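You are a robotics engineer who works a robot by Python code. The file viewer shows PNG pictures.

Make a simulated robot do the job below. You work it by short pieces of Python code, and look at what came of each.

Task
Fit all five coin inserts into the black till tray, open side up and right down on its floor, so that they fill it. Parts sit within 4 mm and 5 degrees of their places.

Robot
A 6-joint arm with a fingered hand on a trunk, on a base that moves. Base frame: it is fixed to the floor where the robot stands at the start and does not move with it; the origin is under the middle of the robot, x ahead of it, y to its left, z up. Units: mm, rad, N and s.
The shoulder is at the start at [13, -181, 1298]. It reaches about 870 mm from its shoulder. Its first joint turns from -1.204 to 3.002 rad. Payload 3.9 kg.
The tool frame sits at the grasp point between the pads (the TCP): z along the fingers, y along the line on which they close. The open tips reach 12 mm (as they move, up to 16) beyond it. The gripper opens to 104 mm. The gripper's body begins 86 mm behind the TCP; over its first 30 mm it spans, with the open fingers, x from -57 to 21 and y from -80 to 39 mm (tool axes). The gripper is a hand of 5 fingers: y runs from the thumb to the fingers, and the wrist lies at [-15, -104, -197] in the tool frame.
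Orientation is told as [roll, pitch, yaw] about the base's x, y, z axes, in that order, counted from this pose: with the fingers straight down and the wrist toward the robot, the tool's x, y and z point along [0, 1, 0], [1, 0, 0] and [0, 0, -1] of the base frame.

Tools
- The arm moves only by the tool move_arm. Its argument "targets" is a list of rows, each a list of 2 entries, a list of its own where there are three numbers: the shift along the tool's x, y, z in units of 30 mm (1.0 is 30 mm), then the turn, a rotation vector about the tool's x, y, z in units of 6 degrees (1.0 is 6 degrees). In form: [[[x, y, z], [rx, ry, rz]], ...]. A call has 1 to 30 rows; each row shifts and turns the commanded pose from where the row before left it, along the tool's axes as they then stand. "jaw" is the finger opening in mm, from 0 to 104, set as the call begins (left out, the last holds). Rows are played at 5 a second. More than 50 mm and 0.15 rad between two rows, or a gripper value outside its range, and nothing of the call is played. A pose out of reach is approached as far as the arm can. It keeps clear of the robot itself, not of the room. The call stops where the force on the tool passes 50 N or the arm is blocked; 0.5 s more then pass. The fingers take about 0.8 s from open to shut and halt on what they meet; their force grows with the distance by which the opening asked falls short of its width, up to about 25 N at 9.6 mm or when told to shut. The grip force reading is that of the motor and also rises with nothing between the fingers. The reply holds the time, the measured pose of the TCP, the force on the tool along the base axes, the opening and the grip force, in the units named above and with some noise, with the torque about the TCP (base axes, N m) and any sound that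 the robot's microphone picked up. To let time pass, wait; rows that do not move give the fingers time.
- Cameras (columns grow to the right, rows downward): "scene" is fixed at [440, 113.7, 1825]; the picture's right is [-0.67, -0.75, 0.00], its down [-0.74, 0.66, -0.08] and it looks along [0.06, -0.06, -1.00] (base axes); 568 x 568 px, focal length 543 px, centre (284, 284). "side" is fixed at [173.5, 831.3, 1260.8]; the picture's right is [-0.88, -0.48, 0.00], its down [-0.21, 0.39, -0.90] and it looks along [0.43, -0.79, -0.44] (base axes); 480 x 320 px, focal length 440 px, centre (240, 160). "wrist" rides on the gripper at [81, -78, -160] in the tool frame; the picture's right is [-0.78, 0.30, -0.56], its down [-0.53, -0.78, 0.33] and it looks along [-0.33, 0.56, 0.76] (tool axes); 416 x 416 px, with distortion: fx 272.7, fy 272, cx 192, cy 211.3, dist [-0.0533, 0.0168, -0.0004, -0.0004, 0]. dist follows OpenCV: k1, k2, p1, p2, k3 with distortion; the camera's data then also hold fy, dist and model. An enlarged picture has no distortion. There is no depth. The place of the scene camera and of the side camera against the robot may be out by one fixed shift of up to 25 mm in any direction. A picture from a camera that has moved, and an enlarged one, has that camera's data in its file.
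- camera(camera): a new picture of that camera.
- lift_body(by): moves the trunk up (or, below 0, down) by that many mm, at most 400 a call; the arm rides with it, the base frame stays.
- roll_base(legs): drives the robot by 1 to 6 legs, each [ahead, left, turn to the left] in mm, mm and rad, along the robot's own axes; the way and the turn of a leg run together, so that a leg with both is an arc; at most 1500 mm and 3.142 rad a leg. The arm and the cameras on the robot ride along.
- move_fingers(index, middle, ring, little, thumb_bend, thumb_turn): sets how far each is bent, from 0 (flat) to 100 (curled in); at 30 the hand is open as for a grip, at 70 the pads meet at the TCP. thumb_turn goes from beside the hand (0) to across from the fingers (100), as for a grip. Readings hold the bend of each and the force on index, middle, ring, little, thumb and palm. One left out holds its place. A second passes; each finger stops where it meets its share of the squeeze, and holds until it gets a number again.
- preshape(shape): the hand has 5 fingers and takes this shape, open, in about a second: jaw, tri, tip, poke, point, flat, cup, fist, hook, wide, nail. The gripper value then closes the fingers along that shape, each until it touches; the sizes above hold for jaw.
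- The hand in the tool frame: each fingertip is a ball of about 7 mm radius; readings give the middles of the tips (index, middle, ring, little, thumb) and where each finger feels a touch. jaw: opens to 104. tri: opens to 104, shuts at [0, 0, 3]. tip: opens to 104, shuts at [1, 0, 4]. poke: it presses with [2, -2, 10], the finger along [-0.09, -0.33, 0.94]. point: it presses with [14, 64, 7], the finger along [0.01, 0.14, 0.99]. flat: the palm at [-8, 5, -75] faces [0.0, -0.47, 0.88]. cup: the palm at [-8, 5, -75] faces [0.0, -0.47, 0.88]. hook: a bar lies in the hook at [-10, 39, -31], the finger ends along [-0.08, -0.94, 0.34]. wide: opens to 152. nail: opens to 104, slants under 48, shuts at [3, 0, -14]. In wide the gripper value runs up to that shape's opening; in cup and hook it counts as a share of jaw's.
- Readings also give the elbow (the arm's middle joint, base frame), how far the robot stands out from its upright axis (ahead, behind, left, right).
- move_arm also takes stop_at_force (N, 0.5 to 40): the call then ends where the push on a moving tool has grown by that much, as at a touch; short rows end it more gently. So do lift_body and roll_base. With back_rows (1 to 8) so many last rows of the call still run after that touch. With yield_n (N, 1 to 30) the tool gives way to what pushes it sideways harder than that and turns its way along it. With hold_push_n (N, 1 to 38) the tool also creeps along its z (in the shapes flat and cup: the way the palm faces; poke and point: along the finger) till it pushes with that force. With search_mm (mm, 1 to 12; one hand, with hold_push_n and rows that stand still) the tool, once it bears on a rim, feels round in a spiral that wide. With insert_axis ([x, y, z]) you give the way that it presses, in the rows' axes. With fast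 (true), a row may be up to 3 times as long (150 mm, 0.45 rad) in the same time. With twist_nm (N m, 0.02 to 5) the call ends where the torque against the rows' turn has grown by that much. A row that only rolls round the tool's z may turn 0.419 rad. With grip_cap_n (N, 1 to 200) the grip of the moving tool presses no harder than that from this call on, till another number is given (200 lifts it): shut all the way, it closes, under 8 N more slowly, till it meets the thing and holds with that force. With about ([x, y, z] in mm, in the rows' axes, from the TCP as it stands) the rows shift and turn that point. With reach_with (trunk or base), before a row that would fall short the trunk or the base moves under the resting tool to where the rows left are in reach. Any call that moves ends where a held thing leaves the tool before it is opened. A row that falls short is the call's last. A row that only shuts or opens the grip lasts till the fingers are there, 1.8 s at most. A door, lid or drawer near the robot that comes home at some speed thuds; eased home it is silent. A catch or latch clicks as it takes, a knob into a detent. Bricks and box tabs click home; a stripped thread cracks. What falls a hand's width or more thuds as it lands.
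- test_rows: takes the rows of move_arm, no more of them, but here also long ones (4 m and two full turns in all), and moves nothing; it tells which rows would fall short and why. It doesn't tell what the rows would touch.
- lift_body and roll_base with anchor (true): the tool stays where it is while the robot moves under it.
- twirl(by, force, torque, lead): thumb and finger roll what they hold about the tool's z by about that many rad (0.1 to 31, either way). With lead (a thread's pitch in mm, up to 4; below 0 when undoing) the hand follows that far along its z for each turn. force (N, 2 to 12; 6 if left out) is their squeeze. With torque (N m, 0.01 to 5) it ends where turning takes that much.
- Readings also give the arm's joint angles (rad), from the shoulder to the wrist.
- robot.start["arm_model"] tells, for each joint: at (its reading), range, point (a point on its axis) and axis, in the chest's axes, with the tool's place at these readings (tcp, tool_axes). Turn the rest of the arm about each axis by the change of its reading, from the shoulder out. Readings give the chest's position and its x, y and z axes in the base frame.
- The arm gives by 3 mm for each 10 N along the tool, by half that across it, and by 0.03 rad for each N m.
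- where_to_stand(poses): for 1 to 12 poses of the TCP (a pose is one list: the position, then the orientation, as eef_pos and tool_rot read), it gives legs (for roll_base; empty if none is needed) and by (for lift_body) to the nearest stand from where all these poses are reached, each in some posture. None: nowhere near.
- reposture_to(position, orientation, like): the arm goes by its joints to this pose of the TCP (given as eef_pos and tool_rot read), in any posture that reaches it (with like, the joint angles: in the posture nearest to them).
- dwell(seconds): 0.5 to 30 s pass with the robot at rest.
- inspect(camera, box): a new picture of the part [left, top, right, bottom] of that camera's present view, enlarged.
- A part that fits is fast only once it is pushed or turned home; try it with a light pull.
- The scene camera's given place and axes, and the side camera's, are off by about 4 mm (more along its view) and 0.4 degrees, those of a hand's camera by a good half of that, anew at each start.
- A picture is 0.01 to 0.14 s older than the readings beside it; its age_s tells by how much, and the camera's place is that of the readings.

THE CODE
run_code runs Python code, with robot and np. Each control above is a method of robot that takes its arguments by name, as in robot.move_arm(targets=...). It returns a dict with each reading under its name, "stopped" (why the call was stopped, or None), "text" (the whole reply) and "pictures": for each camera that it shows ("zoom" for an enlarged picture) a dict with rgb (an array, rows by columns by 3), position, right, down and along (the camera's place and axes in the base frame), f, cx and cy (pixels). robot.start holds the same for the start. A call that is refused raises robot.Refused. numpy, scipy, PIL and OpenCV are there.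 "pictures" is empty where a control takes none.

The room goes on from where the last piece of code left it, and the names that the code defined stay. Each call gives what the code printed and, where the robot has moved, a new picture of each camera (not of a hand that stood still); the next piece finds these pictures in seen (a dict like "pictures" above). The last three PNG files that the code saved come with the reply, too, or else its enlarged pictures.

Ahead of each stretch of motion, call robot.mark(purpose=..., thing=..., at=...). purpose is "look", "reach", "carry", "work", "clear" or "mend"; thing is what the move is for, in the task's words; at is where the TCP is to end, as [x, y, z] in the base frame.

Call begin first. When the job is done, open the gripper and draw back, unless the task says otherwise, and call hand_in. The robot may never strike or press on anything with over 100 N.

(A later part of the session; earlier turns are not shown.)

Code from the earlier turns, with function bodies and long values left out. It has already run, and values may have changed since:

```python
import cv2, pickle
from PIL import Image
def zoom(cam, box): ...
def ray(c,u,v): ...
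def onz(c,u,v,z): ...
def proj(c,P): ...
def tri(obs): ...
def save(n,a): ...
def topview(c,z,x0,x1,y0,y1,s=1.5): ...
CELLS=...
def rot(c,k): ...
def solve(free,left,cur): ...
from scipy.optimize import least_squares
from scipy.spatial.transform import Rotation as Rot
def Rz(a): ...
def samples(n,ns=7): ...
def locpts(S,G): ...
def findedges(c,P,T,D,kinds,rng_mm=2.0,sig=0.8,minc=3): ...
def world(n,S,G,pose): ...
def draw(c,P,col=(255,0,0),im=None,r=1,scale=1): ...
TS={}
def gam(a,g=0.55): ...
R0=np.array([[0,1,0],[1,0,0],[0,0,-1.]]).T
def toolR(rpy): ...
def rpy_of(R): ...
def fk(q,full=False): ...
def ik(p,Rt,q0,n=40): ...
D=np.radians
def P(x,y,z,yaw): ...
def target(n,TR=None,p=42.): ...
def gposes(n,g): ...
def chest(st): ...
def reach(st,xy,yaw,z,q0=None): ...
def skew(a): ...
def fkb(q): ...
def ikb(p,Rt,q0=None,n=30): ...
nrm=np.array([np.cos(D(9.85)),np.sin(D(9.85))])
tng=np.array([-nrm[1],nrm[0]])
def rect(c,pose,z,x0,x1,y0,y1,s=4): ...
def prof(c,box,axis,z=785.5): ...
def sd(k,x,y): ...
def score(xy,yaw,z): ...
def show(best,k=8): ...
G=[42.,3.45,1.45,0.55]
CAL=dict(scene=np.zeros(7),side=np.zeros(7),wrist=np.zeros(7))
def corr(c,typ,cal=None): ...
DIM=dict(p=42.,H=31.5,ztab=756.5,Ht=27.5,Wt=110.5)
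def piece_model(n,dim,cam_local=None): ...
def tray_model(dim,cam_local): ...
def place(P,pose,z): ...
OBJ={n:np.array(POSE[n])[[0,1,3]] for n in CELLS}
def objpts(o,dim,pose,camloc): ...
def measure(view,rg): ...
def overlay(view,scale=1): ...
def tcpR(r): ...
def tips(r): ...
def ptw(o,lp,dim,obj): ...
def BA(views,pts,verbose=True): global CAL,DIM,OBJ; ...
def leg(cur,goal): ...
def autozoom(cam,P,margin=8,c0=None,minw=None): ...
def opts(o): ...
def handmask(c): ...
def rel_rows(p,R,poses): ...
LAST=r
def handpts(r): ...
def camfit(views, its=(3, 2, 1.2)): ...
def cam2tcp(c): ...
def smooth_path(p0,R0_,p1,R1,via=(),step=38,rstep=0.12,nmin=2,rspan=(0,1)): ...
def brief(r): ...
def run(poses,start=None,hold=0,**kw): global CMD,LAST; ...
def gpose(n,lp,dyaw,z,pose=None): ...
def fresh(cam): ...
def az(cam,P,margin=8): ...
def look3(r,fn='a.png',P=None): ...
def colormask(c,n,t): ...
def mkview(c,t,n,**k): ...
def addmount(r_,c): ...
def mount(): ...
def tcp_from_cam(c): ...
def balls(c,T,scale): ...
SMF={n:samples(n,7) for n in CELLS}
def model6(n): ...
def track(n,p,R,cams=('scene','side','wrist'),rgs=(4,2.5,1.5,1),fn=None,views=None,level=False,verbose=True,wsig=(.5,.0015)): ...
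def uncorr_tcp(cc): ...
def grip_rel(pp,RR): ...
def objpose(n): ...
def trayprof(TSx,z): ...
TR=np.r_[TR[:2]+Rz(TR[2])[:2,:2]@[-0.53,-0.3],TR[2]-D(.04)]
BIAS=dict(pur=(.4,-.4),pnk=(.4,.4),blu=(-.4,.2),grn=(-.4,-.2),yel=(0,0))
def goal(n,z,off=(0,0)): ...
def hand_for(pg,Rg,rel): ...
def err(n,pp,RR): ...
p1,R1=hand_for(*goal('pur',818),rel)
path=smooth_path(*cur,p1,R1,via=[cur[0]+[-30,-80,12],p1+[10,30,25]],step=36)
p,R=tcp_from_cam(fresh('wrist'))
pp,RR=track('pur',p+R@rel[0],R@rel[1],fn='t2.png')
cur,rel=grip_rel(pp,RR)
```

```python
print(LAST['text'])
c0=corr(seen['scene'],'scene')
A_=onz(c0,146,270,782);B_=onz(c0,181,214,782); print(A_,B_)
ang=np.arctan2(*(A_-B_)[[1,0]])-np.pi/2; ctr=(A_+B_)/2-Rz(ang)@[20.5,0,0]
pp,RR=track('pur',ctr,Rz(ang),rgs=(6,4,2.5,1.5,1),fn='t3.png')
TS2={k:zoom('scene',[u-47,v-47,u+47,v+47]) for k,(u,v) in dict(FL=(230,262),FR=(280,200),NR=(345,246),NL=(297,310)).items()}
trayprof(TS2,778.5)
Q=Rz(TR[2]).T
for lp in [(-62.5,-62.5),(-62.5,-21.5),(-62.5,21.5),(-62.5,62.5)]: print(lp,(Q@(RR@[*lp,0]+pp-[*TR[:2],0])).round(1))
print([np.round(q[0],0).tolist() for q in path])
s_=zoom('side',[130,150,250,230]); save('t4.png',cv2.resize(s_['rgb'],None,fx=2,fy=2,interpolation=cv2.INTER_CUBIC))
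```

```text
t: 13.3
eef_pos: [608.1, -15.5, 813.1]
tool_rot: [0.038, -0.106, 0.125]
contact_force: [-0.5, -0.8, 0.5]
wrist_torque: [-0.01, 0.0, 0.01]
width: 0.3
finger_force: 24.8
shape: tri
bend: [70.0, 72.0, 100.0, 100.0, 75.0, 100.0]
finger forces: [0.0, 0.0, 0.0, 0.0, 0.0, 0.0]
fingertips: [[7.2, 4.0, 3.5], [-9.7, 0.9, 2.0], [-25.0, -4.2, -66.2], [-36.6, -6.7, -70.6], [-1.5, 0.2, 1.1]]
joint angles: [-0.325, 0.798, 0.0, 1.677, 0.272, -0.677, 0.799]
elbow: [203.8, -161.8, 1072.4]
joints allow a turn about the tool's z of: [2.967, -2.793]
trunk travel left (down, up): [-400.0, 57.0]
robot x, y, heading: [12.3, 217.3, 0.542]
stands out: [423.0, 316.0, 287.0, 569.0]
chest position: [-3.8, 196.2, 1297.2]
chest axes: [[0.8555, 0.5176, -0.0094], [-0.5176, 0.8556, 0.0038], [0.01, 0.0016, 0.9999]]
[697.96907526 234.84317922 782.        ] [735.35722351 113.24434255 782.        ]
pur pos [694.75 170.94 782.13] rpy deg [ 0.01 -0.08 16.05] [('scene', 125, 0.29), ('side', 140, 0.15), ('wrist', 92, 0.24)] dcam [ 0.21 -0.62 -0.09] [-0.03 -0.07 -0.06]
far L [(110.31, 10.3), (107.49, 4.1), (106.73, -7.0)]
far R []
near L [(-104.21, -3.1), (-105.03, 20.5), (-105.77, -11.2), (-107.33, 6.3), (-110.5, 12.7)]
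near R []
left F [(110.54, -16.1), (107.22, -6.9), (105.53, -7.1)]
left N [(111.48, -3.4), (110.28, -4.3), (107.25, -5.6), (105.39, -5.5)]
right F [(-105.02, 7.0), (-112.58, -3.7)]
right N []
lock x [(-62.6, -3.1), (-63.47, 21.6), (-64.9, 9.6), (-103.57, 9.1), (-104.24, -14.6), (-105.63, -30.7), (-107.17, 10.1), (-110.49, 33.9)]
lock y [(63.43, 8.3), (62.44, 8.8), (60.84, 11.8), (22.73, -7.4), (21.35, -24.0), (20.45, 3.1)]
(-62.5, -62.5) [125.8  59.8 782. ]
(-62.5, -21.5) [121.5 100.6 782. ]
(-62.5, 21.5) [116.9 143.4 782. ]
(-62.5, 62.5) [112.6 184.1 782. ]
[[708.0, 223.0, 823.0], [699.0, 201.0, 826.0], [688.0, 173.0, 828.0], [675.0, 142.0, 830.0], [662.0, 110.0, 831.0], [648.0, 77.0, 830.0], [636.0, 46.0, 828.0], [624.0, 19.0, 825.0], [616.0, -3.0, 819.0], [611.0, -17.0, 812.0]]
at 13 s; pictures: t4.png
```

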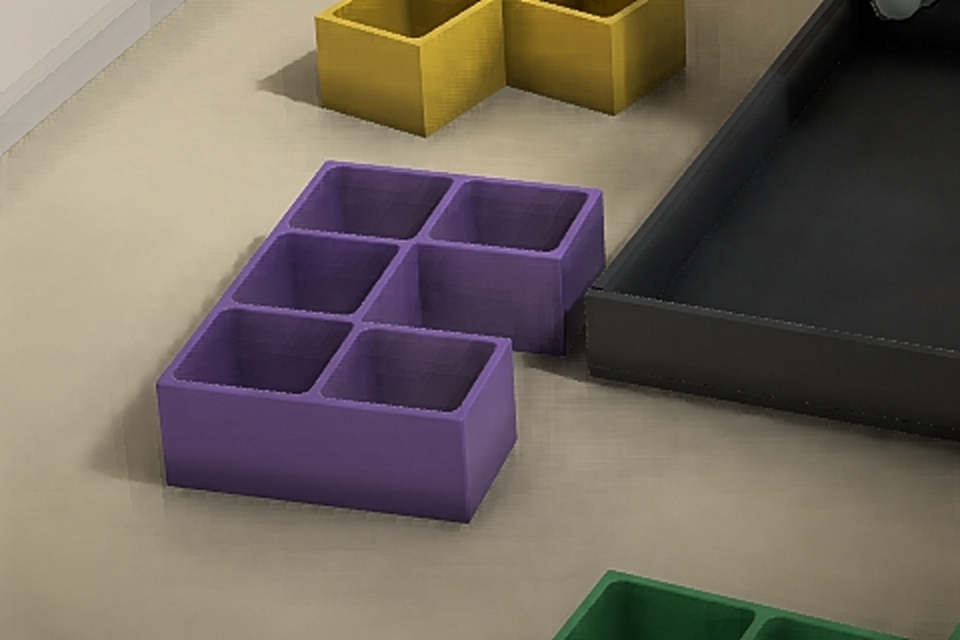

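```python
NOW={n:OBJ[n].copy() for n in CELLS}; NOW['pur']=np.array([pp[0],pp[1],Rot.from_matrix(RR).as_euler('xyz')[2]])
WOPT=dict(pur=[((-1,0),90),((-1,0),-90)],yel=[((-1,0),0),((0,0),90),((0,0),-90)],
 grn=[((1,-42),90),((42,-1),180),((42,0),0),((0,-42),-90)],blu=[((42,0),0),((42,0),180),((0,0),90),((0,0),-90)],pnk=[((0,1),0),((0,0),180)])
def wposes(n,g):
    t=target(n,TR,DIM['p']); return [(o[:2]+Rz(o[2])[:2,:2]@np.array(g[0]),o[2]+D(g[1])) for o in (NOW[n],t)]
def wrap(a): return (a+np.pi)%(2*np.pi)-np.pi
STN=np.array([12.3,217.3,.542])
def test(n,g,stand=None,zs=(830,778),show=True):
    st=STN if stand is None else np.array(stand); base=np.array(LAST['robot x, y, heading'])
    def m(xy,a): return base[:2]+Rz(base[2]-st[2])[:2,:2]@(xy-st[:2]),a+base[2]-st[2]
    (xy,a),(xy2,a2)=[m(*q) for q in wposes(n,g)]
    p,R=tcpR(LAST); a0=rpy_of(R)[2]; d=wrap(a-a0); a2+=a0+d-a; a=a0+d
    W=[((p[:2]+xy)/2,(a0+a)/2,zs[0]),(xy,a,zs[0]),(xy,a,zs[1]),(xy,a,zs[0]),((xy+xy2)/2,(a+a2)/2,zs[0]),(xy2,a2,zs[0]),(xy2,a2,zs[1])]
    t=robot.test_rows(targets=rel_rows(p,R,[(np.r_[w[0],w[2]],toolR([0,0,w[1]])) for w in W]))['text'].split('\n')[0]
    if show: print(n,g,[round(np.degrees(q[1])) for q in wposes(n,g)],t[:150])
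    return t
for n in WOPT:
    for g in WOPT[n]: test(n,g)
ST=[]
for d in (330,380,430,480):
  for l in np.arange(-100,521,40):
    for h in np.arange(-6,85,6):
        xy=nrm*(390-d)+tng*l; ST.append((xy[0],xy[1],D(h),0))
ST=np.array(ST)
CH=[chest(s) for s in ST];CC=np.array([c[0] for c in CH]);CR=np.array([c[1] for c in CH])
def score2(xy,yaw,z):
    p=np.einsum('nji,nj->ni',CR,np.r_[xy,z]-CC); ry=wrap(yaw-ST[:,2]); q=None
    for f_ in (0,.33,.66,1):
        Rt=Rot.from_euler('z',(ry*f_)[:,None]).as_matrix()@R0
        q,e,s,m=ikb(p,Rt,q,n=18 if f_ in(0,1) else 6)
    return np.where((e<2e-3)&(q[:,5]<0),np.minimum(s*1.5,m),-1)
SW={}
for n in WOPT:
    for gi,g in enumerate(WOPT[n]):
        SW[n,gi]=[np.min([score2(xy,a,z) for z in (778,825)],0) for xy,a in wposes(n,g)]
        s_=np.min(SW[n,gi],0); i=np.argsort(-s_)[:3]
        print(n,g,(s_>.12).sum(),[(ST[k,:2].round(0).tolist(),np.degrees(ST[k,2]).round(0).item(),s_[k].round(2).item()) for k in i])
```

```text
pur ((-1, 0), 90) [106, 100] would fall short: row 2, 3, 4, 5, 7 (row 2: the arm is stretched; short by 23.0 mm and 0.192 rad; the last pose is in reach with the trunk moved by -1
pur ((-1, 0), -90) [-74, -80] would fall short: row 3 (row 3: joint 3 at its end (1 is at the shoulder); short by 30.0 mm and 0.0 rad; another posture of the arm reaches the last p
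yel ((-1, 0), 0) [-2, -80] every row is in reach
yel ((0, 0), 90) [88, 10] would fall short: row 2, 3, 4, 5 (row 2: the arm is stretched; short by 53.0 mm and 0.454 rad; another posture of the arm reaches the last pose; with 
yel ((0, 0), -90) [-92, -170] would fall short: row 2, 3, 4, 5, 6, 7 (row 2: joint 3 at its end (1 is at the shoulder); short by 30.0 mm and 0.297 rad; another posture of the arm r
grn ((1, -42), 90) [97, 190] would fall short: row 6, 7 (row 6: joint 5 at its end (1 is at the shoulder); short by 108.0 mm and 0.593 rad; another posture of the arm reaches the 
grn ((42, -1), 180) [187, 280] would fall short: row 2, 3, 4, 5, 6, 7 (row 2: joint 5 at its end (1 is at the shoulder); short by 76.0 mm and 0.785 rad; another posture of the arm r
grn ((42, 0), 0) [7, 100] would fall short: row 2, 3, 4, 5 (row 2: the arm would meet the robot's body; short by 77.0 mm and 0.0 rad; another posture of the arm reaches the las
grn ((0, -42), -90) [-83, 10] would fall short: row 2, 3, 4, 5, 6 (row 2: the arm would meet the robot's body; short by 104.0 mm and 0.576 rad; another posture of the arm reaches t
blu ((42, 0), 0) [3, -80] every row is in reach
blu ((42, 0), 180) [183, 100] would fall short: row 2, 3, 4, 5 (row 2: the arm is stretched; short by 149.0 mm and 1.1 rad; another posture of the arm reaches the last pose; with r
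blu ((0, 0), 90) [93, 10] every row is in reach
blu ((0, 0), -90) [-87, -170] would fall short: row 2, 3, 4, 5, 6, 7 (row 2: joint 3 at its end (1 is at the shoulder); short by 54.0 mm and 0.227 rad; the last pose is in reach wi
pnk ((0, 1), 0) [14, 10] would fall short: row 2, 3, 4, 5 (row 2: the arm would meet the robot's body; short by 151.0 mm and 0.052 rad; another posture of the arm reaches the 
pnk ((0, 0), 180) [194, 190] would fall short: row 2, 3, 4, 5, 6, 7 (row 2: joint 5 at its end (1 is at the shoulder); short by 152.0 mm and 1.187 rad; the last pose is in reach w
pur ((-1, 0), 90) 3 [([63.0, -9.0], 54.0, 0.19), ([76.0, -88.0], 60.0, 0.17), ([49.0, 69.0], 48.0, 0.12)]
pur ((-1, 0), -90) 7 [([8.0, 306.0], 36.0, 0.22), ([15.0, 266.0], 36.0, 0.21), ([35.0, 148.0], 54.0, 0.18)]
yel ((-1, 0), 0) 10 [([49.0, 69.0], 24.0, 0.2), ([42.0, 109.0], 24.0, 0.2), ([56.0, 30.0], 24.0, 0.2)]
yel ((0, 0), 90) 3 [([76.0, -88.0], 60.0, 0.22), ([76.0, -88.0], 54.0, 0.17), ([69.0, -49.0], 54.0, 0.14)]
yel ((0, 0), -90) 0 [([76.0, -88.0], -6.0, -1.0), ([76.0, -88.0], 0.0, -1.0), ([76.0, -88.0], 6.0, -1.0)]
grn ((1, -42), 90) 0 [([76.0, -88.0], -6.0, -1.0), ([76.0, -88.0], 0.0, -1.0), ([76.0, -88.0], 6.0, -1.0)]
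grn ((42, -1), 180) 0 [([76.0, -88.0], -6.0, -1.0), ([76.0, -88.0], 0.0, -1.0), ([76.0, -88.0], 6.0, -1.0)]
grn ((42, 0), 0) 44 [([-106.0, 83.0], 42.0, 0.32), ([-78.0, -75.0], 54.0, 0.32), ([-92.0, 4.0], 48.0, 0.31)]
grn ((0, -42), -90) 38 [([-140.0, 280.0], 24.0, 0.3), ([-98.0, 328.0], 18.0, 0.27), ([-133.0, 241.0], 24.0, 0.26)]
blu ((42, 0), 0) 39 [([-20.0, 463.0], 18.0, 0.42), ([-20.0, 463.0], 24.0, 0.41), ([-26.0, 503.0], 24.0, 0.38)]
blu ((42, 0), 180) 0 [([76.0, -88.0], -6.0, -1.0), ([76.0, -88.0], 0.0, -1.0), ([76.0, -88.0], 6.0, -1.0)]
blu ((0, 0), 90) 39 [([28.0, 188.0], 42.0, 0.35), ([49.0, 69.0], 54.0, 0.34), ([21.0, 227.0], 36.0, 0.34)]
blu ((0, 0), -90) 0 [([76.0, -88.0], -6.0, -1.0), ([76.0, -88.0], 0.0, -1.0), ([76.0, -88.0], 6.0, -1.0)]
pnk ((0, 1), 0) 150 [([-106.0, 83.0], 54.0, 0.44), ([-92.0, 4.0], 60.0, 0.43), ([-119.0, 162.0], 48.0, 0.43)]
pnk ((0, 0), 180) 0 [([76.0, -88.0], -6.0, -1.0), ([76.0, -88.0], 0.0, -1.0), ([76.0, -88.0], 6.0, -1.0)]
at 13 s; pictures: scene, wrist, side
```

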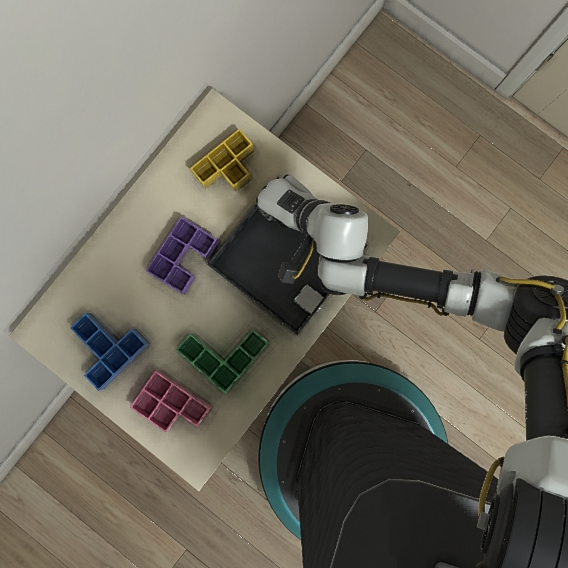

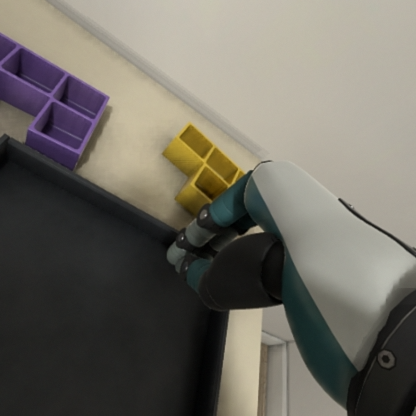

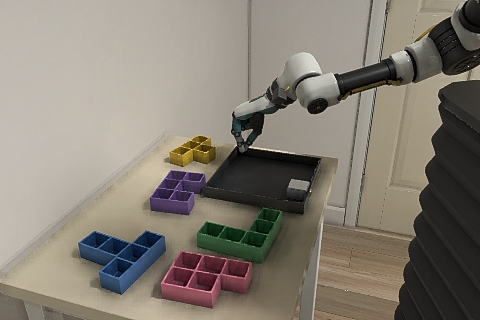

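```python
for dz in (40,60,80):
    print('trunk down',dz)
    for n,gi in (('pur',1),('yel',0),('blu',0),('blu',2)): test(n,WOPT[n][gi],zs=(830+dz,772+dz))
for stand in [(-106,83,D(42)),(-110,130,D(42)),(-100,150,D(40)),(-120,300,D(20)),(-120,300,D(26)),(-100,330,D(22))]:
    print(stand)
    for n,gi in (('grn',2),('grn',3),('pnk',0),('blu',0),('blu',2)): test(n,WOPT[n][gi],stand=stand,zs=(830+60,772+60))
```

```text
trunk down 40
pur ((-1, 0), -90) [-74, -80] every row is in reach
yel ((-1, 0), 0) [-2, -80] every row is in reach
blu ((42, 0), 0) [3, -80] would fall short: row 6 (row 6: joint 5 at its end (1 is at the shoulder); short by 11.0 mm and 0.035 rad; another posture of the arm reaches the last
blu ((0, 0), 90) [93, 10] every row is in reach
trunk down 60
pur ((-1, 0), -90) [-74, -80] every row is in reach
yel ((-1, 0), 0) [-2, -80] would fall short: row 6 (row 6: joint 5 at its end (1 is at the shoulder); short by 5.0 mm and 0.035 rad; another posture of the arm reaches the last 
blu ((42, 0), 0) [3, -80] would fall short: row 6, 7 (row 6: joint 5 at its end (1 is at the shoulder); short by 34.0 mm and 0.122 rad; another posture of the arm reaches the l
blu ((0, 0), 90) [93, 10] every row is in reach
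trunk down 80
pur ((-1, 0), -90) [-74, -80] every row is in reach
yel ((-1, 0), 0) [-2, -80] would fall short: row 6 (row 6: joint 5 at its end (1 is at the shoulder); short by 17.0 mm and 0.087 rad; another posture of the arm reaches the last
blu ((42, 0), 0) [3, -80] would fall short: row 6, 7 (row 6: joint 5 at its end (1 is at the shoulder); short by 48.0 mm and 0.175 rad; another posture of the arm reaches the l
blu ((0, 0), 90) [93, 10] every row is in reach
(-106, 83, np.float64(0.7330382858376184))
grn ((42, 0), 0) [7, 100] every row is in reach
grn ((0, -42), -90) [-83, 10] would fall short: row 4, 6 (row 4: joint 5 at its end (1 is at the shoulder); short by 4.0 mm and 0.0 rad; another posture of the arm reaches the last
pnk ((0, 1), 0) [14, 10] every row is in reach
blu ((42, 0), 0) [3, -80] would fall short: row 2, 3, 4, 5, 6 (row 2: the arm is stretched; short by 78.0 mm and 0.052 rad; another posture of the arm reaches the last pose; wi
blu ((0, 0), 90) [93, 10] would fall short: row 2, 3, 4, 5 (row 2: the arm is stretched; short by 84.0 mm and 0.244 rad; another posture of the arm reaches the last pose; with 
(-110, 130, np.float64(0.7330382858376184))
grn ((42, 0), 0) [7, 100] every row is in reach
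grn ((0, -42), -90) [-83, 10] would fall short: row 2, 4, 6, 7 (row 2: joint 5 at its end (1 is at the shoulder); short by 12.0 mm and 0.105 rad; another posture of the arm reaches
pnk ((0, 1), 0) [14, 10] every row is in reach
blu ((42, 0), 0) [3, -80] would fall short: row 2, 3, 4, 5, 6 (row 2: joint 3 at its end (1 is at the shoulder); short by 46.0 mm and 0.035 rad; another posture of the arm reac
blu ((0, 0), 90) [93, 10] would fall short: row 2, 3, 4, 5 (row 2: the arm is stretched; short by 62.0 mm and 0.192 rad; another posture of the arm reaches the last pose; with 
(-100, 150, np.float64(0.6981317007977318))
grn ((42, 0), 0) [7, 100] every row is in reach
grn ((0, -42), -90) [-83, 10] would fall short: row 2, 4, 6, 7 (row 2: joint 5 at its end (1 is at the shoulder); short by 12.0 mm and 0.105 rad; another posture of the arm reaches
pnk ((0, 1), 0) [14, 10] every row is in reach
blu ((42, 0), 0) [3, -80] would fall short: row 2, 3, 4, 6 (row 2: the arm is stretched; short by 32.0 mm and 0.017 rad; another posture of the arm reaches the last pose; with 
blu ((0, 0), 90) [93, 10] would fall short: row 2, 3, 4, 5 (row 2: the arm is stretched; short by 49.0 mm and 0.175 rad; another posture of the arm reaches the last pose; with 
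(-120, 300, np.float64(0.3490658503988659))
grn ((42, 0), 0) [7, 100] would fall short: row 7 (row 7: the arm is stretched; short by 30.0 mm and 0.0 rad; the last pose is in reach with the trunk moved by -150.0 mm; with 
grn ((0, -42), -90) [-83, 10] every row is in reach
pnk ((0, 1), 0) [14, 10] would fall short: row 2, 3, 4 (row 2: the arm would meet the robot's body; short by 22.0 mm and 0.017 rad; another posture of the arm reaches the last
blu ((42, 0), 0) [3, -80] would fall short: row 2, 3, 4, 5 (row 2: joint 3 at its end (1 is at the shoulder); short by 46.0 mm and 0.017 rad; another posture of the arm reaches
blu ((0, 0), 90) [93, 10] would fall short: row 2, 3, 4, 5 (row 2: the arm is stretched; short by 86.0 mm and 0.314 rad; another posture of the arm reaches the last pose; with 
(-120, 300, np.float64(0.4537856055185257))
grn ((42, 0), 0) [7, 100] would fall short: row 7 (row 7: the arm is stretched; short by 4.0 mm and 0.0 rad; the last pose is in reach with the trunk moved by -150.0 mm; with r
grn ((0, -42), -90) [-83, 10] every row is in reach
pnk ((0, 1), 0) [14, 10] every row is in reach
blu ((42, 0), 0) [3, -80] would fall short: row 2, 3, 4 (row 2: the arm is stretched; short by 20.0 mm and 0.0 rad; another posture of the arm reaches the last pose; with reach
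blu ((0, 0), 90) [93, 10] would fall short: row 2, 3, 4, 5 (row 2: the arm is stretched; short by 63.0 mm and 0.262 rad; another posture of the arm reaches the last pose; with 
(-100, 330, np.float64(0.3839724354387525))
grn ((42, 0), 0) [7, 100] would fall short: row 7 (row 7: the arm is stretched; short by 14.0 mm and 0.0 rad; the last pose is in reach with the trunk moved by -150.0 mm; with 
grn ((0, -42), -90) [-83, 10] every row is in reach
pnk ((0, 1), 0) [14, 10] every row is in reach
blu ((42, 0), 0) [3, -80] would fall short: row 3, 4 (row 3: the arm is stretched; short by 52.0 mm and 0.0 rad; another posture of the arm reaches the last pose; with reach_wi
blu ((0, 0), 90) [93, 10] would fall short: row 2, 3, 4, 5 (row 2: the arm is stretched; short by 49.0 mm and 0.192 rad; another posture of the arm reaches the last pose; with
at 13 s; pictures: scene, wrist, side
```

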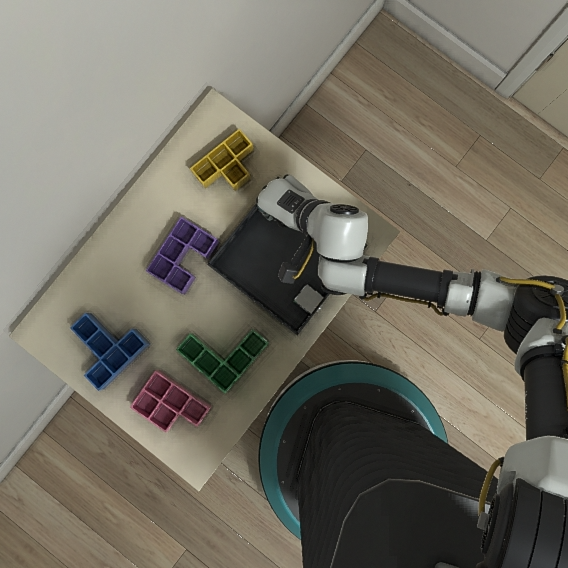

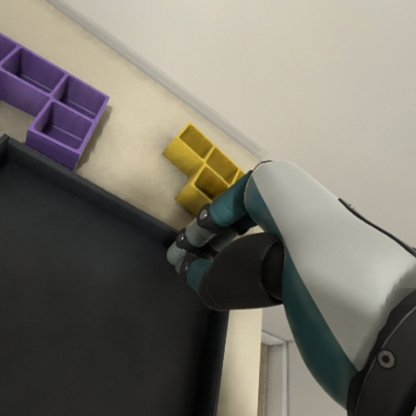

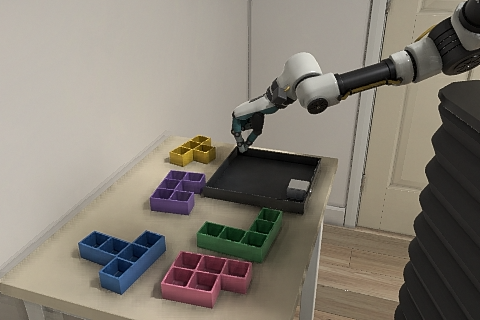

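```python
OBJ0={k:v.copy() for k,v in OBJ.items()}
p1,R1=gpose('pur',(-1,0),-90,807,pose=NOW['pur'])
robot.mark(purpose='mend',thing='purple coin insert',at=p1.round(1).tolist())
r=robot.lift_body(by=-42,anchor=True); LAST=r; brief(r); print(r['chest position'],r['chest axes'],r['stands out'])
cur=tcp_from_cam(fresh('wrist'))
path=smooth_path(*cur,p1,R1,via=[cur[0]+[10,30,40],p1+[-5,-10,45]],step=36,rstep=.14)
p2=p1-[0,0,30]
t=robot.test_rows(targets=rel_rows(*cur,path+[(p2,R1)]))['text']; print(len(path),t)
if t.startswith('every'):
    r=run(path,start=cur,jaw=56)
    pp,RR=track('pur',np.r_[NOW['pur'][:2],782.2],Rz(NOW['pur'][2])); cur,rel=grip_rel(pp,RR)
    a,w=look3(LAST,'u1.png')
```

```text
{'t': 14.7, 'stopped': None, 'eef_pos': [608.4, -15.2, 814.0], 'tool_rot': [0.037, -0.105, 0.126], 'contact_force': [0.5, -0.2, -0.7], 'wrist_torque': [0.03, 0.01, -0.04], 'width': 0.3, 'finger_force': 24.8, 'finger forces': [0.0, 0.0, 0.0, 0.0, 0.1, 0.0], 'fingertips': [[7.2, 4.0, 3.5], [-9.7, 0.9, 2.0], [-25.0, -4.2, -66.2], [-36.6, -6.7, -70.6], [-1.5, 0.2, 1.1]], 'joint angles': [-0.429, 0.986, 0.0, 1.805, 0.276, -0.693, 1.012]}
[-0.8, 200.1, 1256.1] [[0.8552, 0.5176, -0.0265], [-0.5177, 0.8556, 0.0038], [0.0247, 0.0104, 0.9996]] [424.0, 316.0, 287.0, 569.0]
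13 every row is in reach
fingertips at the last pose, as now bent (base frame): [[701.0, 170.0, 773.0], [684.0, 168.0, 775.0], [668.0, 168.0, 843.0], [656.0, 167.0, 848.0], [693.0, 171.0, 776.0]]
{'t': 18.5, 'stopped': None, 'eef_pos': [692.6, 171.3, 807.9], 'tool_rot': [-0.002, -0.003, -1.285], 'contact_force': [0.8, 0.3, -0.6], 'wrist_torque': [-0.01, 0.03, 0.02], 'width': 57.1, 'finger_force': 0.1, 'finger forces': [0.0, 0.0, 0.1, 0.0, 0.0, 0.0], 'fingertips': [[8.0, 35.0, 3.6], [-9.3, 35.1, 4.6], [-24.7, -7.8, -55.9], [-36.6, -8.3, -62.2], [-0.2, -36.8, 3.2]], 'joint angles': [0.803, 0.084, 0.0, 0.663, -0.576, -1.581, 1.803]}
pur pos [694.7  170.93 782.11] rpy deg [ 0.    0.05 16.02] [('scene', 56, 0.24), ('side', 132, 0.13), ('wrist', 96, 0.29)] dcam [ 0.26 -0.19 -0.35] [ 0.02 -0.07  0.  ]
tcp [693.13 170.93 808.22] [  0.02  -0.19 -73.6 ] in hand [ 1.49  0.36 26.12] [ 0.19  0.07 89.62]
at 19 s; pictures: scene, wrist, side, u1.png
```

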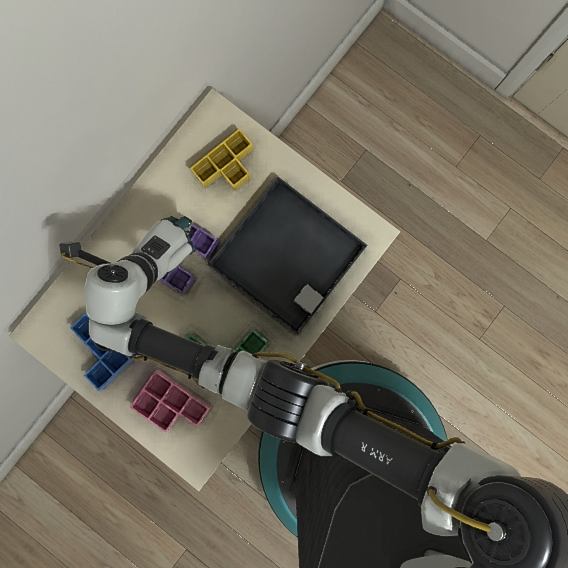

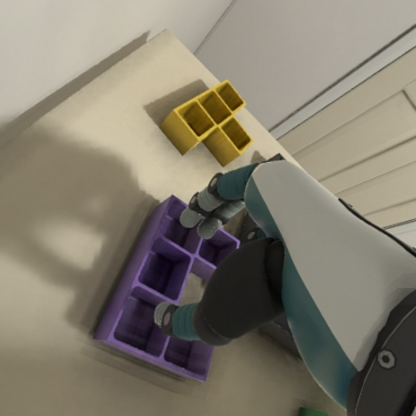

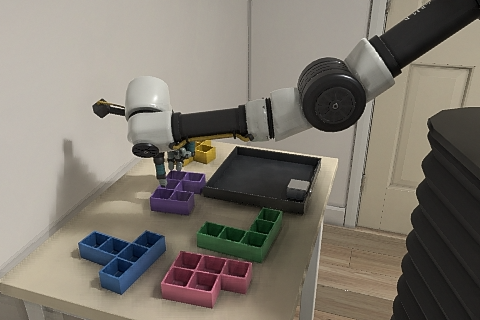

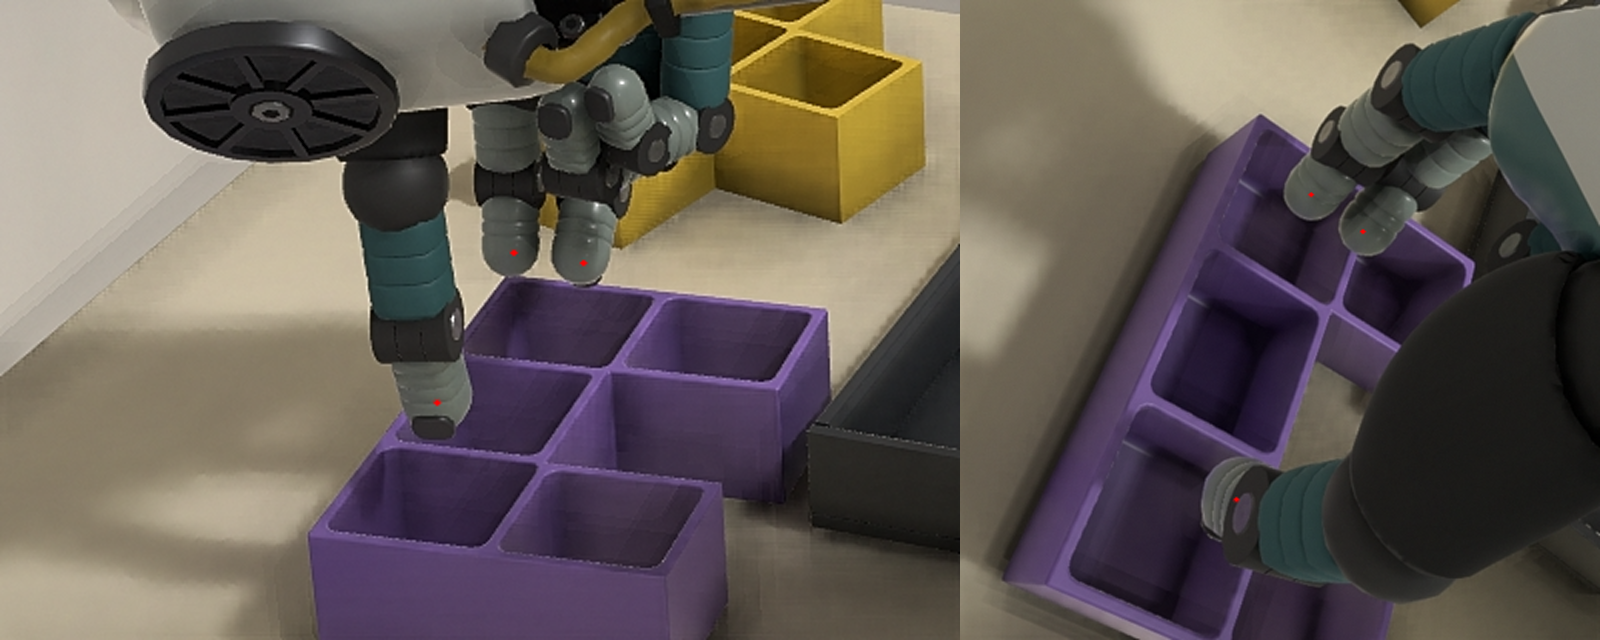

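```python
p1,R1=gpose('pur',(-0.9,0),-90,774,pose=NOW['pur'])
robot.mark(purpose='reach',thing='purple coin insert',at=p1.round(1).tolist())
r=run(smooth_path(*cur,p1,R1,via=[p1+[0,0,20]],step=8),start=cur,stop_at_force=5)
if r['stopped'] is None:
    r=run([],hold=1,jaw=0)
pp,RR=track('pur',pp,RR); cur,rel=grip_rel(pp,RR)
a,w=look3(LAST,'u2.png')
```

```text
{'t': 20.4, 'stopped': None, 'eef_pos': [695.3, 171.6, 772.9], 'tool_rot': [-0.002, -0.001, -1.292], 'contact_force': [-0.6, 0.4, -0.3], 'wrist_torque': [0.02, -0.02, 0.02], 'width': 57.1, 'finger_force': 0.0, 'finger forces': [0.1, 0.0, 0.0, 0.0, 0.0, 0.0], 'fingertips': [[8.0, 35.0, 3.6], [-9.3, 35.1, 4.6], [-24.7, -7.8, -55.9], [-36.6, -8.3, -62.2], [-0.2, -36.8, 3.2]], 'joint angles': [0.871, 0.082, 0.0, 0.417, -0.586, -1.436, 1.906]}
{'t': 21.9, 'stopped': None, 'eef_pos': [695.2, 171.6, 772.7], 'tool_rot': [-0.002, -0.001, -1.292], 'contact_force': [-1.0, 0.2, -0.4], 'wrist_torque': [0.03, 0.0, -0.03], 'width': 35.5, 'finger_force': 25.0, 'finger forces': [12.9, 11.9, 0.0, 0.0, 24.6, 0.0], 'fingertips': [[8.9, 26.3, 3.9], [-9.3, 25.6, 4.1], [-25.5, -6.9, -60.6], [-35.4, -8.3, -66.0], [-0.3, -28.2, 2.4]], 'joint angles': [0.869, 0.082, 0.0, 0.417, -0.586, -1.436, 1.906]}
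pur pos [695.19 170.96 782.14] rpy deg [ 0.07  0.08 16.09] [('scene', 43, 0.39), ('side', 93, 0.12), ('wrist', 70, 0.15)] dcam [ 0.7  -0.74  0.05] [-0.04 -0.09  0.01]
tcp [695.48 170.31 772.86] [ -0.06  -0.21 -74.06] in hand [-0.12 -0.67 -9.28] [ 0.28  0.02 90.15]
at 22 s; pictures: scene, wrist, side, u2.png
```

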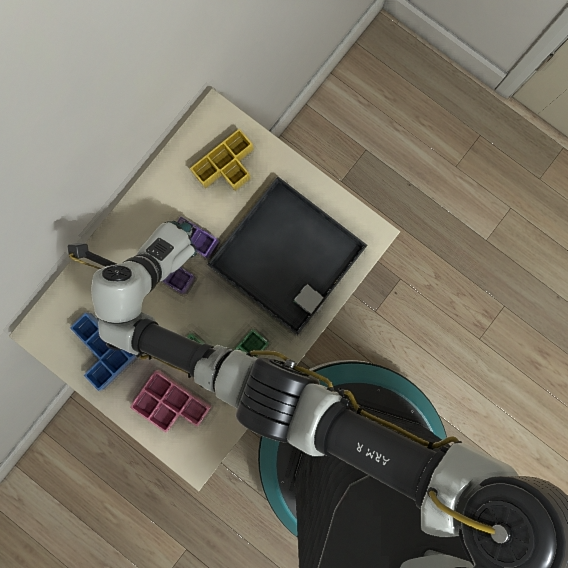

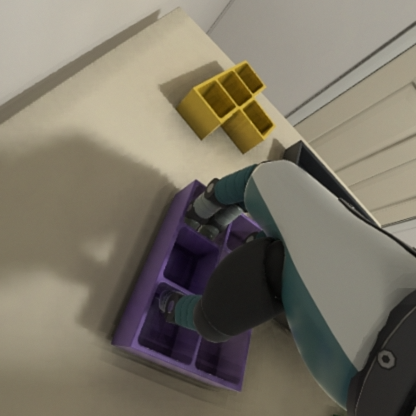

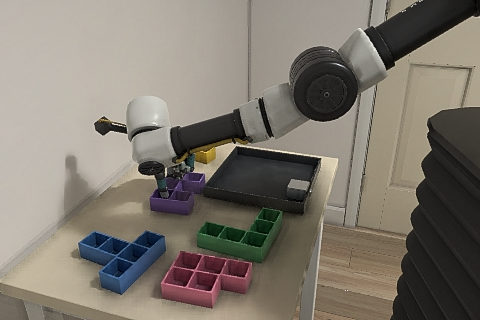

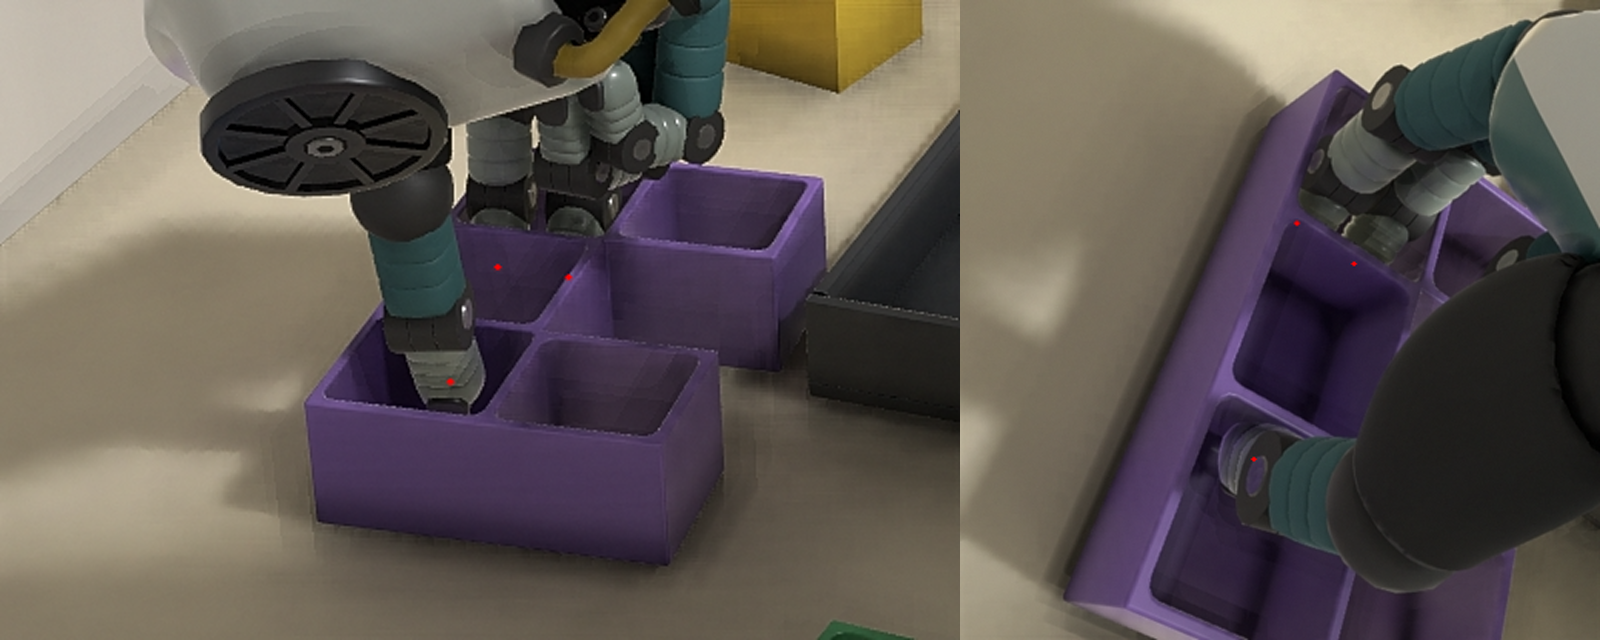

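```python
def retrack(n,fn=None):
    global pp,RR,cur,rel
    p,R=tcp_from_cam(fresh('wrist'))
    pp,RR=track(n,p+R@rel[0],R@rel[1],fn=fn); cur,rel=grip_rel(pp,RR)
p1=cur[0]+[0,0,42]
robot.mark(purpose='carry',thing='purple coin insert',at=p1.round(1).tolist())
r=run(smooth_path(*cur,p1,cur[1],step=14),start=cur)
retrack('pur')
```

```text
{'t': 23.2, 'stopped': None, 'eef_pos': [694.9, 170.9, 813.8], 'tool_rot': [-0.002, -0.001, -1.292], 'contact_force': [-0.1, 0.2, -0.2], 'wrist_torque': [0.0, 0.0, -0.01], 'width': 35.3, 'finger_force': 24.7, 'finger forces': [12.9, 12.0, 0.1, 0.0, 24.7, 0.0], 'fingertips': [[9.0, 25.7, 4.4], [-9.3, 25.6, 4.1], [-25.1, -3.4, -66.4], [-37.3, -4.6, -70.5], [-0.3, -28.2, 2.4]], 'joint angles': [0.813, 0.087, 0.0, 0.665, -0.574, -1.593, 1.801]}
pur pos [694.5  170.99 822.94] rpy deg [ 0.2  -0.29 15.95] [('scene', 49, 0.26), ('side', 102, 0.13), ('wrist', 81, 0.2)] dcam [ 0.18 -1.19 -1.52] [ 0.01 -0.12  0.02]
tcp [695.1  170.46 813.93] [  0.05  -0.13 -74.06] in hand [-0.42 -0.65 -9.01] [ 0.32 -0.24 90.02]
at 23 s; pictures: scene, wrist, side, 200_zoom.png, 201_zoom.png, 203_zoom.png
```

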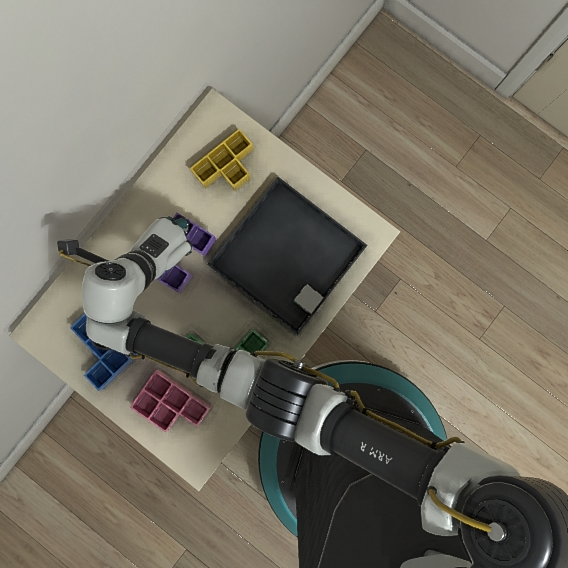

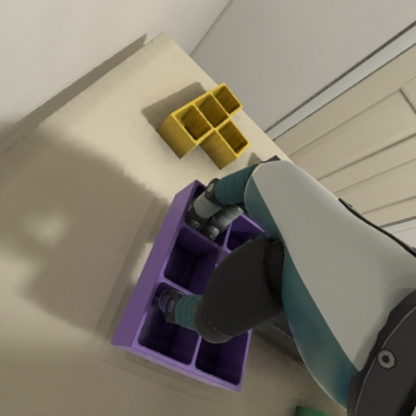

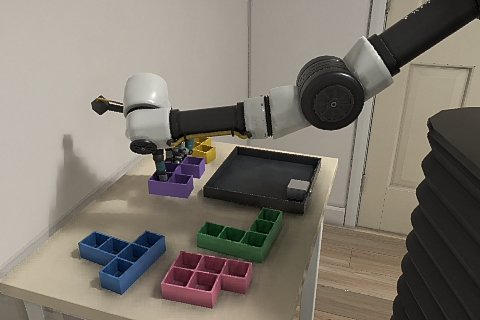

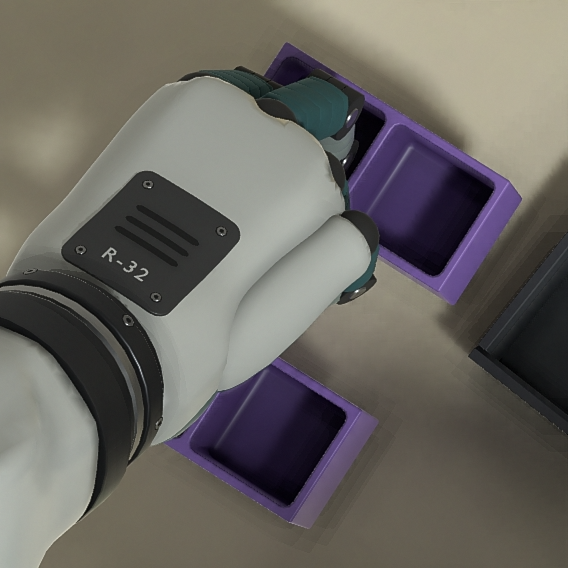

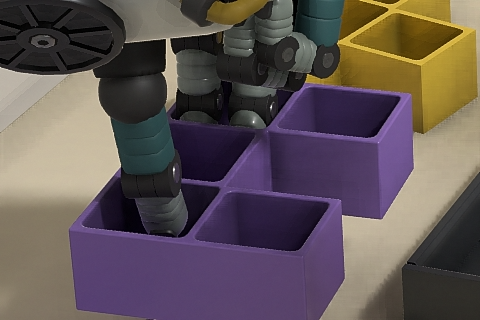

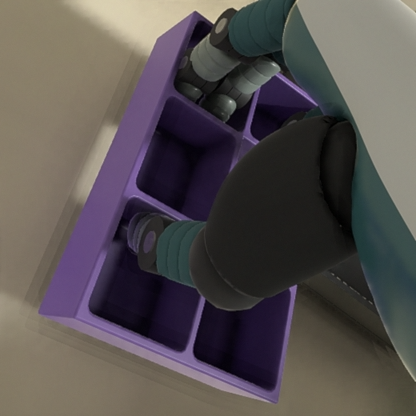

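```python
p1,R1=hand_for(*goal('pur',815),rel)
path=smooth_path(*cur,p1,R1,via=[cur[0]+[-20,-50,12],p1+[5,15,22]],step=26)
t=robot.test_rows(targets=rel_rows(*cur,path+[(p1-[0,0,32],R1)]))['text'].split('\n')[0]; print(len(path),t)
robot.mark(purpose='carry',thing='purple coin insert',at=(p1-[0,0,30]).round(1).tolist())
r=run(path,start=cur)
retrack('pur','v1.png'); e=err('pur',pp,RR)
save('v1b.png',np.array(Image.open('v1.png')))
```

```text
10 every row is in reach
{'t': 25.6, 'stopped': None, 'eef_pos': [629.2, -13.4, 808.1], 'tool_rot': [-0.006, 0.004, -1.396], 'contact_force': [-1.1, 0.2, -1.3], 'wrist_torque': [0.02, -0.01, -0.03], 'width': 35.3, 'finger_force': 25.4, 'finger forces': [12.8, 11.9, 0.1, 0.0, 24.6, 0.0], 'fingertips': [[9.0, 25.7, 4.4], [-9.3, 25.6, 4.1], [-25.1, -3.4, -66.4], [-37.3, -4.6, -70.5], [-0.3, -28.2, 2.4]], 'joint angles': [0.326, 0.422, 0.0, 1.326, -0.232, -1.796, 1.74]}
pur pos [628.62 -13.62 816.47] rpy deg [ 0.54 -0.14 10.07] [('scene', 40, 0.31), ('side', 102, 0.13), ('wrist', 81, 0.3)] dcam [ 1.15 -0.71 -0.37] [-0.08 -0.16  0.08]
tcp [628.84 -14.37 806.89] [ -0.18   0.03 -79.92] in hand [-0.12 -0.78 -9.59] [ 0.51 -0.32 89.99]
err tray-frame mean [-0.14  0.98] rot deg [ 0.54 -0.13  0.09] top z 816.44 worst xy [0.21 1.01] z spread 0.89
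at 26 s; pictures: scene, wrist, side
```

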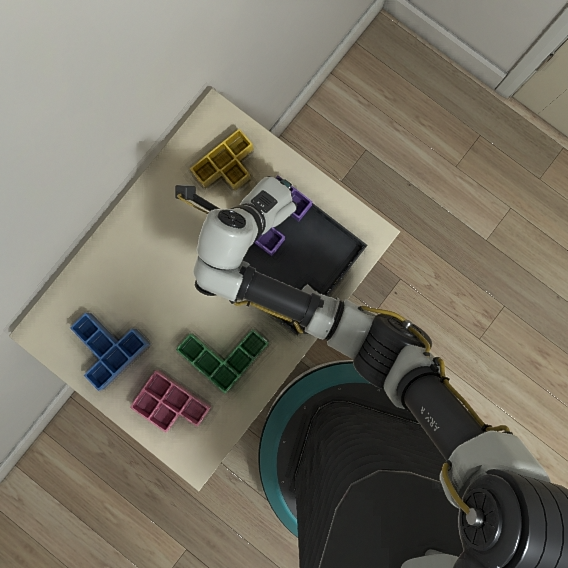

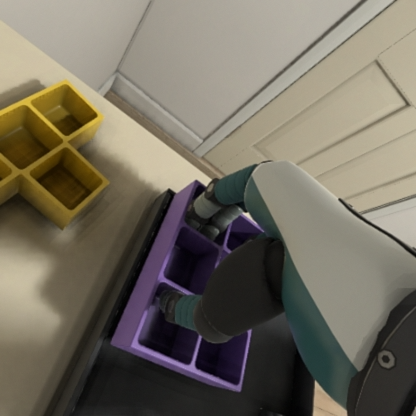

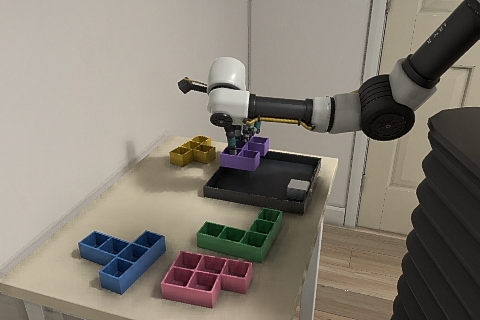

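```python
def lower(n,ztop,off=(0,0),force=4,step=6,early=True):
    p1,R1=hand_for(*goal(n,ztop,off),rel)
    dz=cur[0][2]-p1[2]; N=max(1,int(np.ceil(abs(dz)/step)))
    rv=Rot.from_matrix(cur[1].T@R1).as_rotvec(); ps=[]
    for k in range(1,N+1):
        w=min(1,k/ (1 if early else N)); ps.append((np.r_[cur[0][:2]+(p1-cur[0])[:2]*w,cur[0][2]-dz*k/N],cur[1]@Rot.from_rotvec(rv*w).as_matrix()))
    robot.mark(purpose='carry',thing=NAME[n],at=p1.round(1).tolist())
    r=run(ps,start=cur,stop_at_force=force); retrack(n); return err(n,pp,RR)
NAME=dict(pur='purple coin insert',yel='yellow coin insert',blu='blue coin insert',grn='green coin insert',pnk='pink coin insert')
e=lower('pur',788)
```

```text
{'t': 27.0, 'stopped': None, 'eef_pos': [628.7, -13.5, 781.1], 'tool_rot': [-0.009, -0.007, -1.397], 'contact_force': [-0.1, 0.2, 0.7], 'wrist_torque': [0.03, -0.02, -0.02], 'width': 34.7, 'finger_force': 24.6, 'finger forces': [12.2, 12.3, 0.1, 0.0, 24.3, 0.1], 'fingertips': [[9.0, 25.7, 4.4], [-9.3, 25.6, 4.1], [-25.1, -3.4, -66.4], [-37.3, -4.6, -70.5], [-0.9, -27.9, 2.6]], 'joint angles': [0.328, 0.393, 0.0, 1.236, -0.267, -1.714, 1.768]}
pur pos [627.68 -14.32 788.14] rpy deg [-0.03  0.07 10.64] [('scene', 40, 0.29), ('side', 102, 0.11), ('wrist', 80, 0.22)] dcam [-0.48 -0.92 -0.67] [-0.04 -0.04  0.04]
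tcp [628.37 -15.07 778.69] [ -0.4   -0.54 -79.99] in hand [-0.61 -0.77 -9.45] [ 0.51 -0.34 90.63]
err tray-frame mean [-1.3  -0.02] rot deg [-0.03  0.07  0.65] top z 788.16 worst xy [1.78 0.31] z spread 0.09
at 27 s; pictures: scene, wrist, side, 215_zoom.png, 216_zoom.png, 218_zoom.png
```

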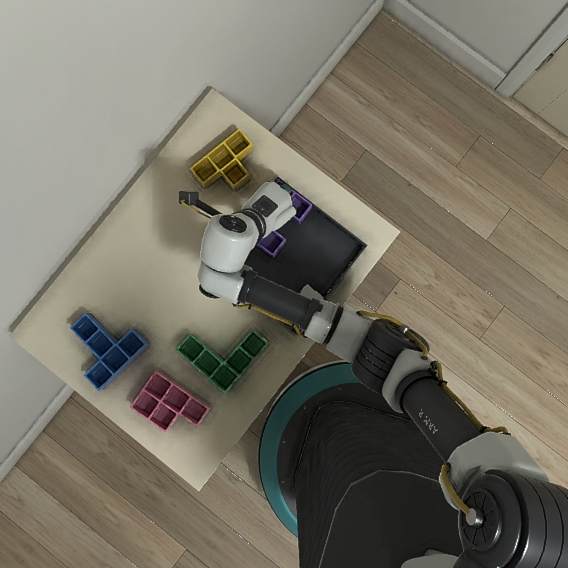

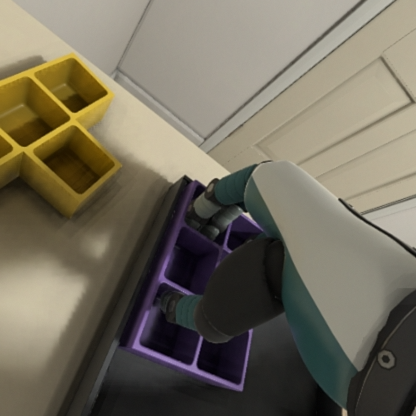

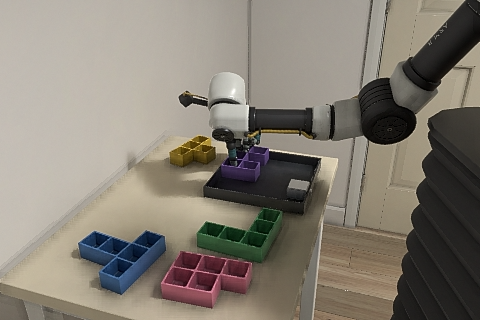

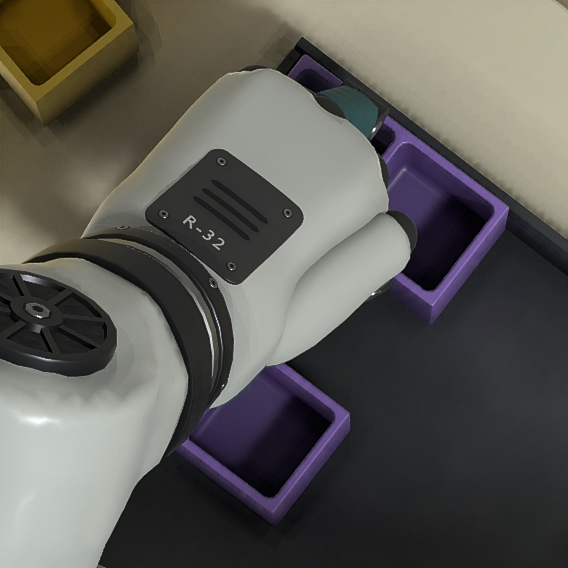

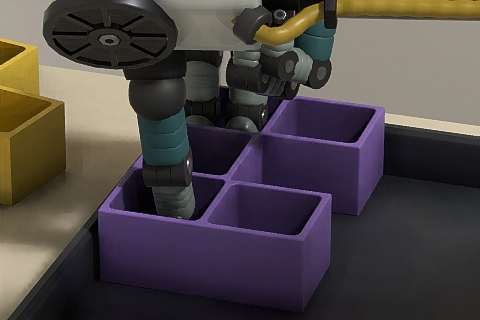

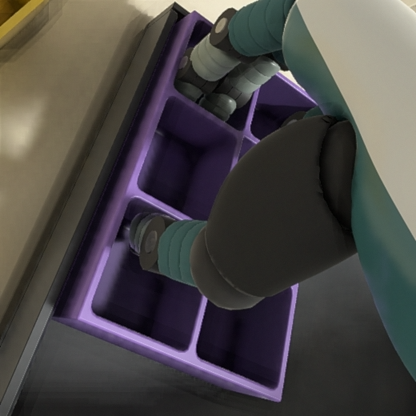

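```python
e=lower('pur',784.6,force=3,step=2)
```

```text
{'t': 27.9, 'stopped': "stopped in row 2: the force on the tool changed by as much as was asked; the commanded pose now lies on the row's line, as far along as the tool got", 'eef_pos': [629.2, -13.6, 781.1], 'tool_rot': [-0.006, -0.005, -1.404], 'contact_force': [-0.4, 0.3, 0.1], 'wrist_torque': [0.01, 0.0, -0.04], 'width': 34.7, 'finger_force': 25.1, 'finger forces': [12.1, 12.5, 0.0, 0.0, 24.6, 0.1], 'fingertips': [[7.9, 25.3, 3.8], [-9.3, 25.6, 4.1], [-25.1, -3.4, -66.4], [-37.3, -4.6, -70.5], [-0.9, -27.9, 2.6]], 'joint angles': [0.333, 0.394, 0.0, 1.229, -0.262, -1.717, 1.773]}
pur pos [627.96 -14.31 788.1 ] rpy deg [-0.    0.08 10.67] [('scene', 40, 0.29), ('side', 102, 0.11), ('wrist', 83, 0.25)] dcam [-0.81 -0.85 -0.25] [-0.08 -0.01 -0.01]
tcp [628.86 -15.2  778.58] [ -0.42  -0.35 -80.51] in hand [-0.81 -0.97 -9.52] [ 0.35 -0.35 91.18]
err tray-frame mean [-1.02 -0.05] rot deg [-0.    0.08  0.68] top z 788.12 worst xy [1.52 0.35] z spread 0.06
at 28 s; pictures: scene, wrist, side, 222_zoom.png, 223_zoom.png, 225_zoom.png
```

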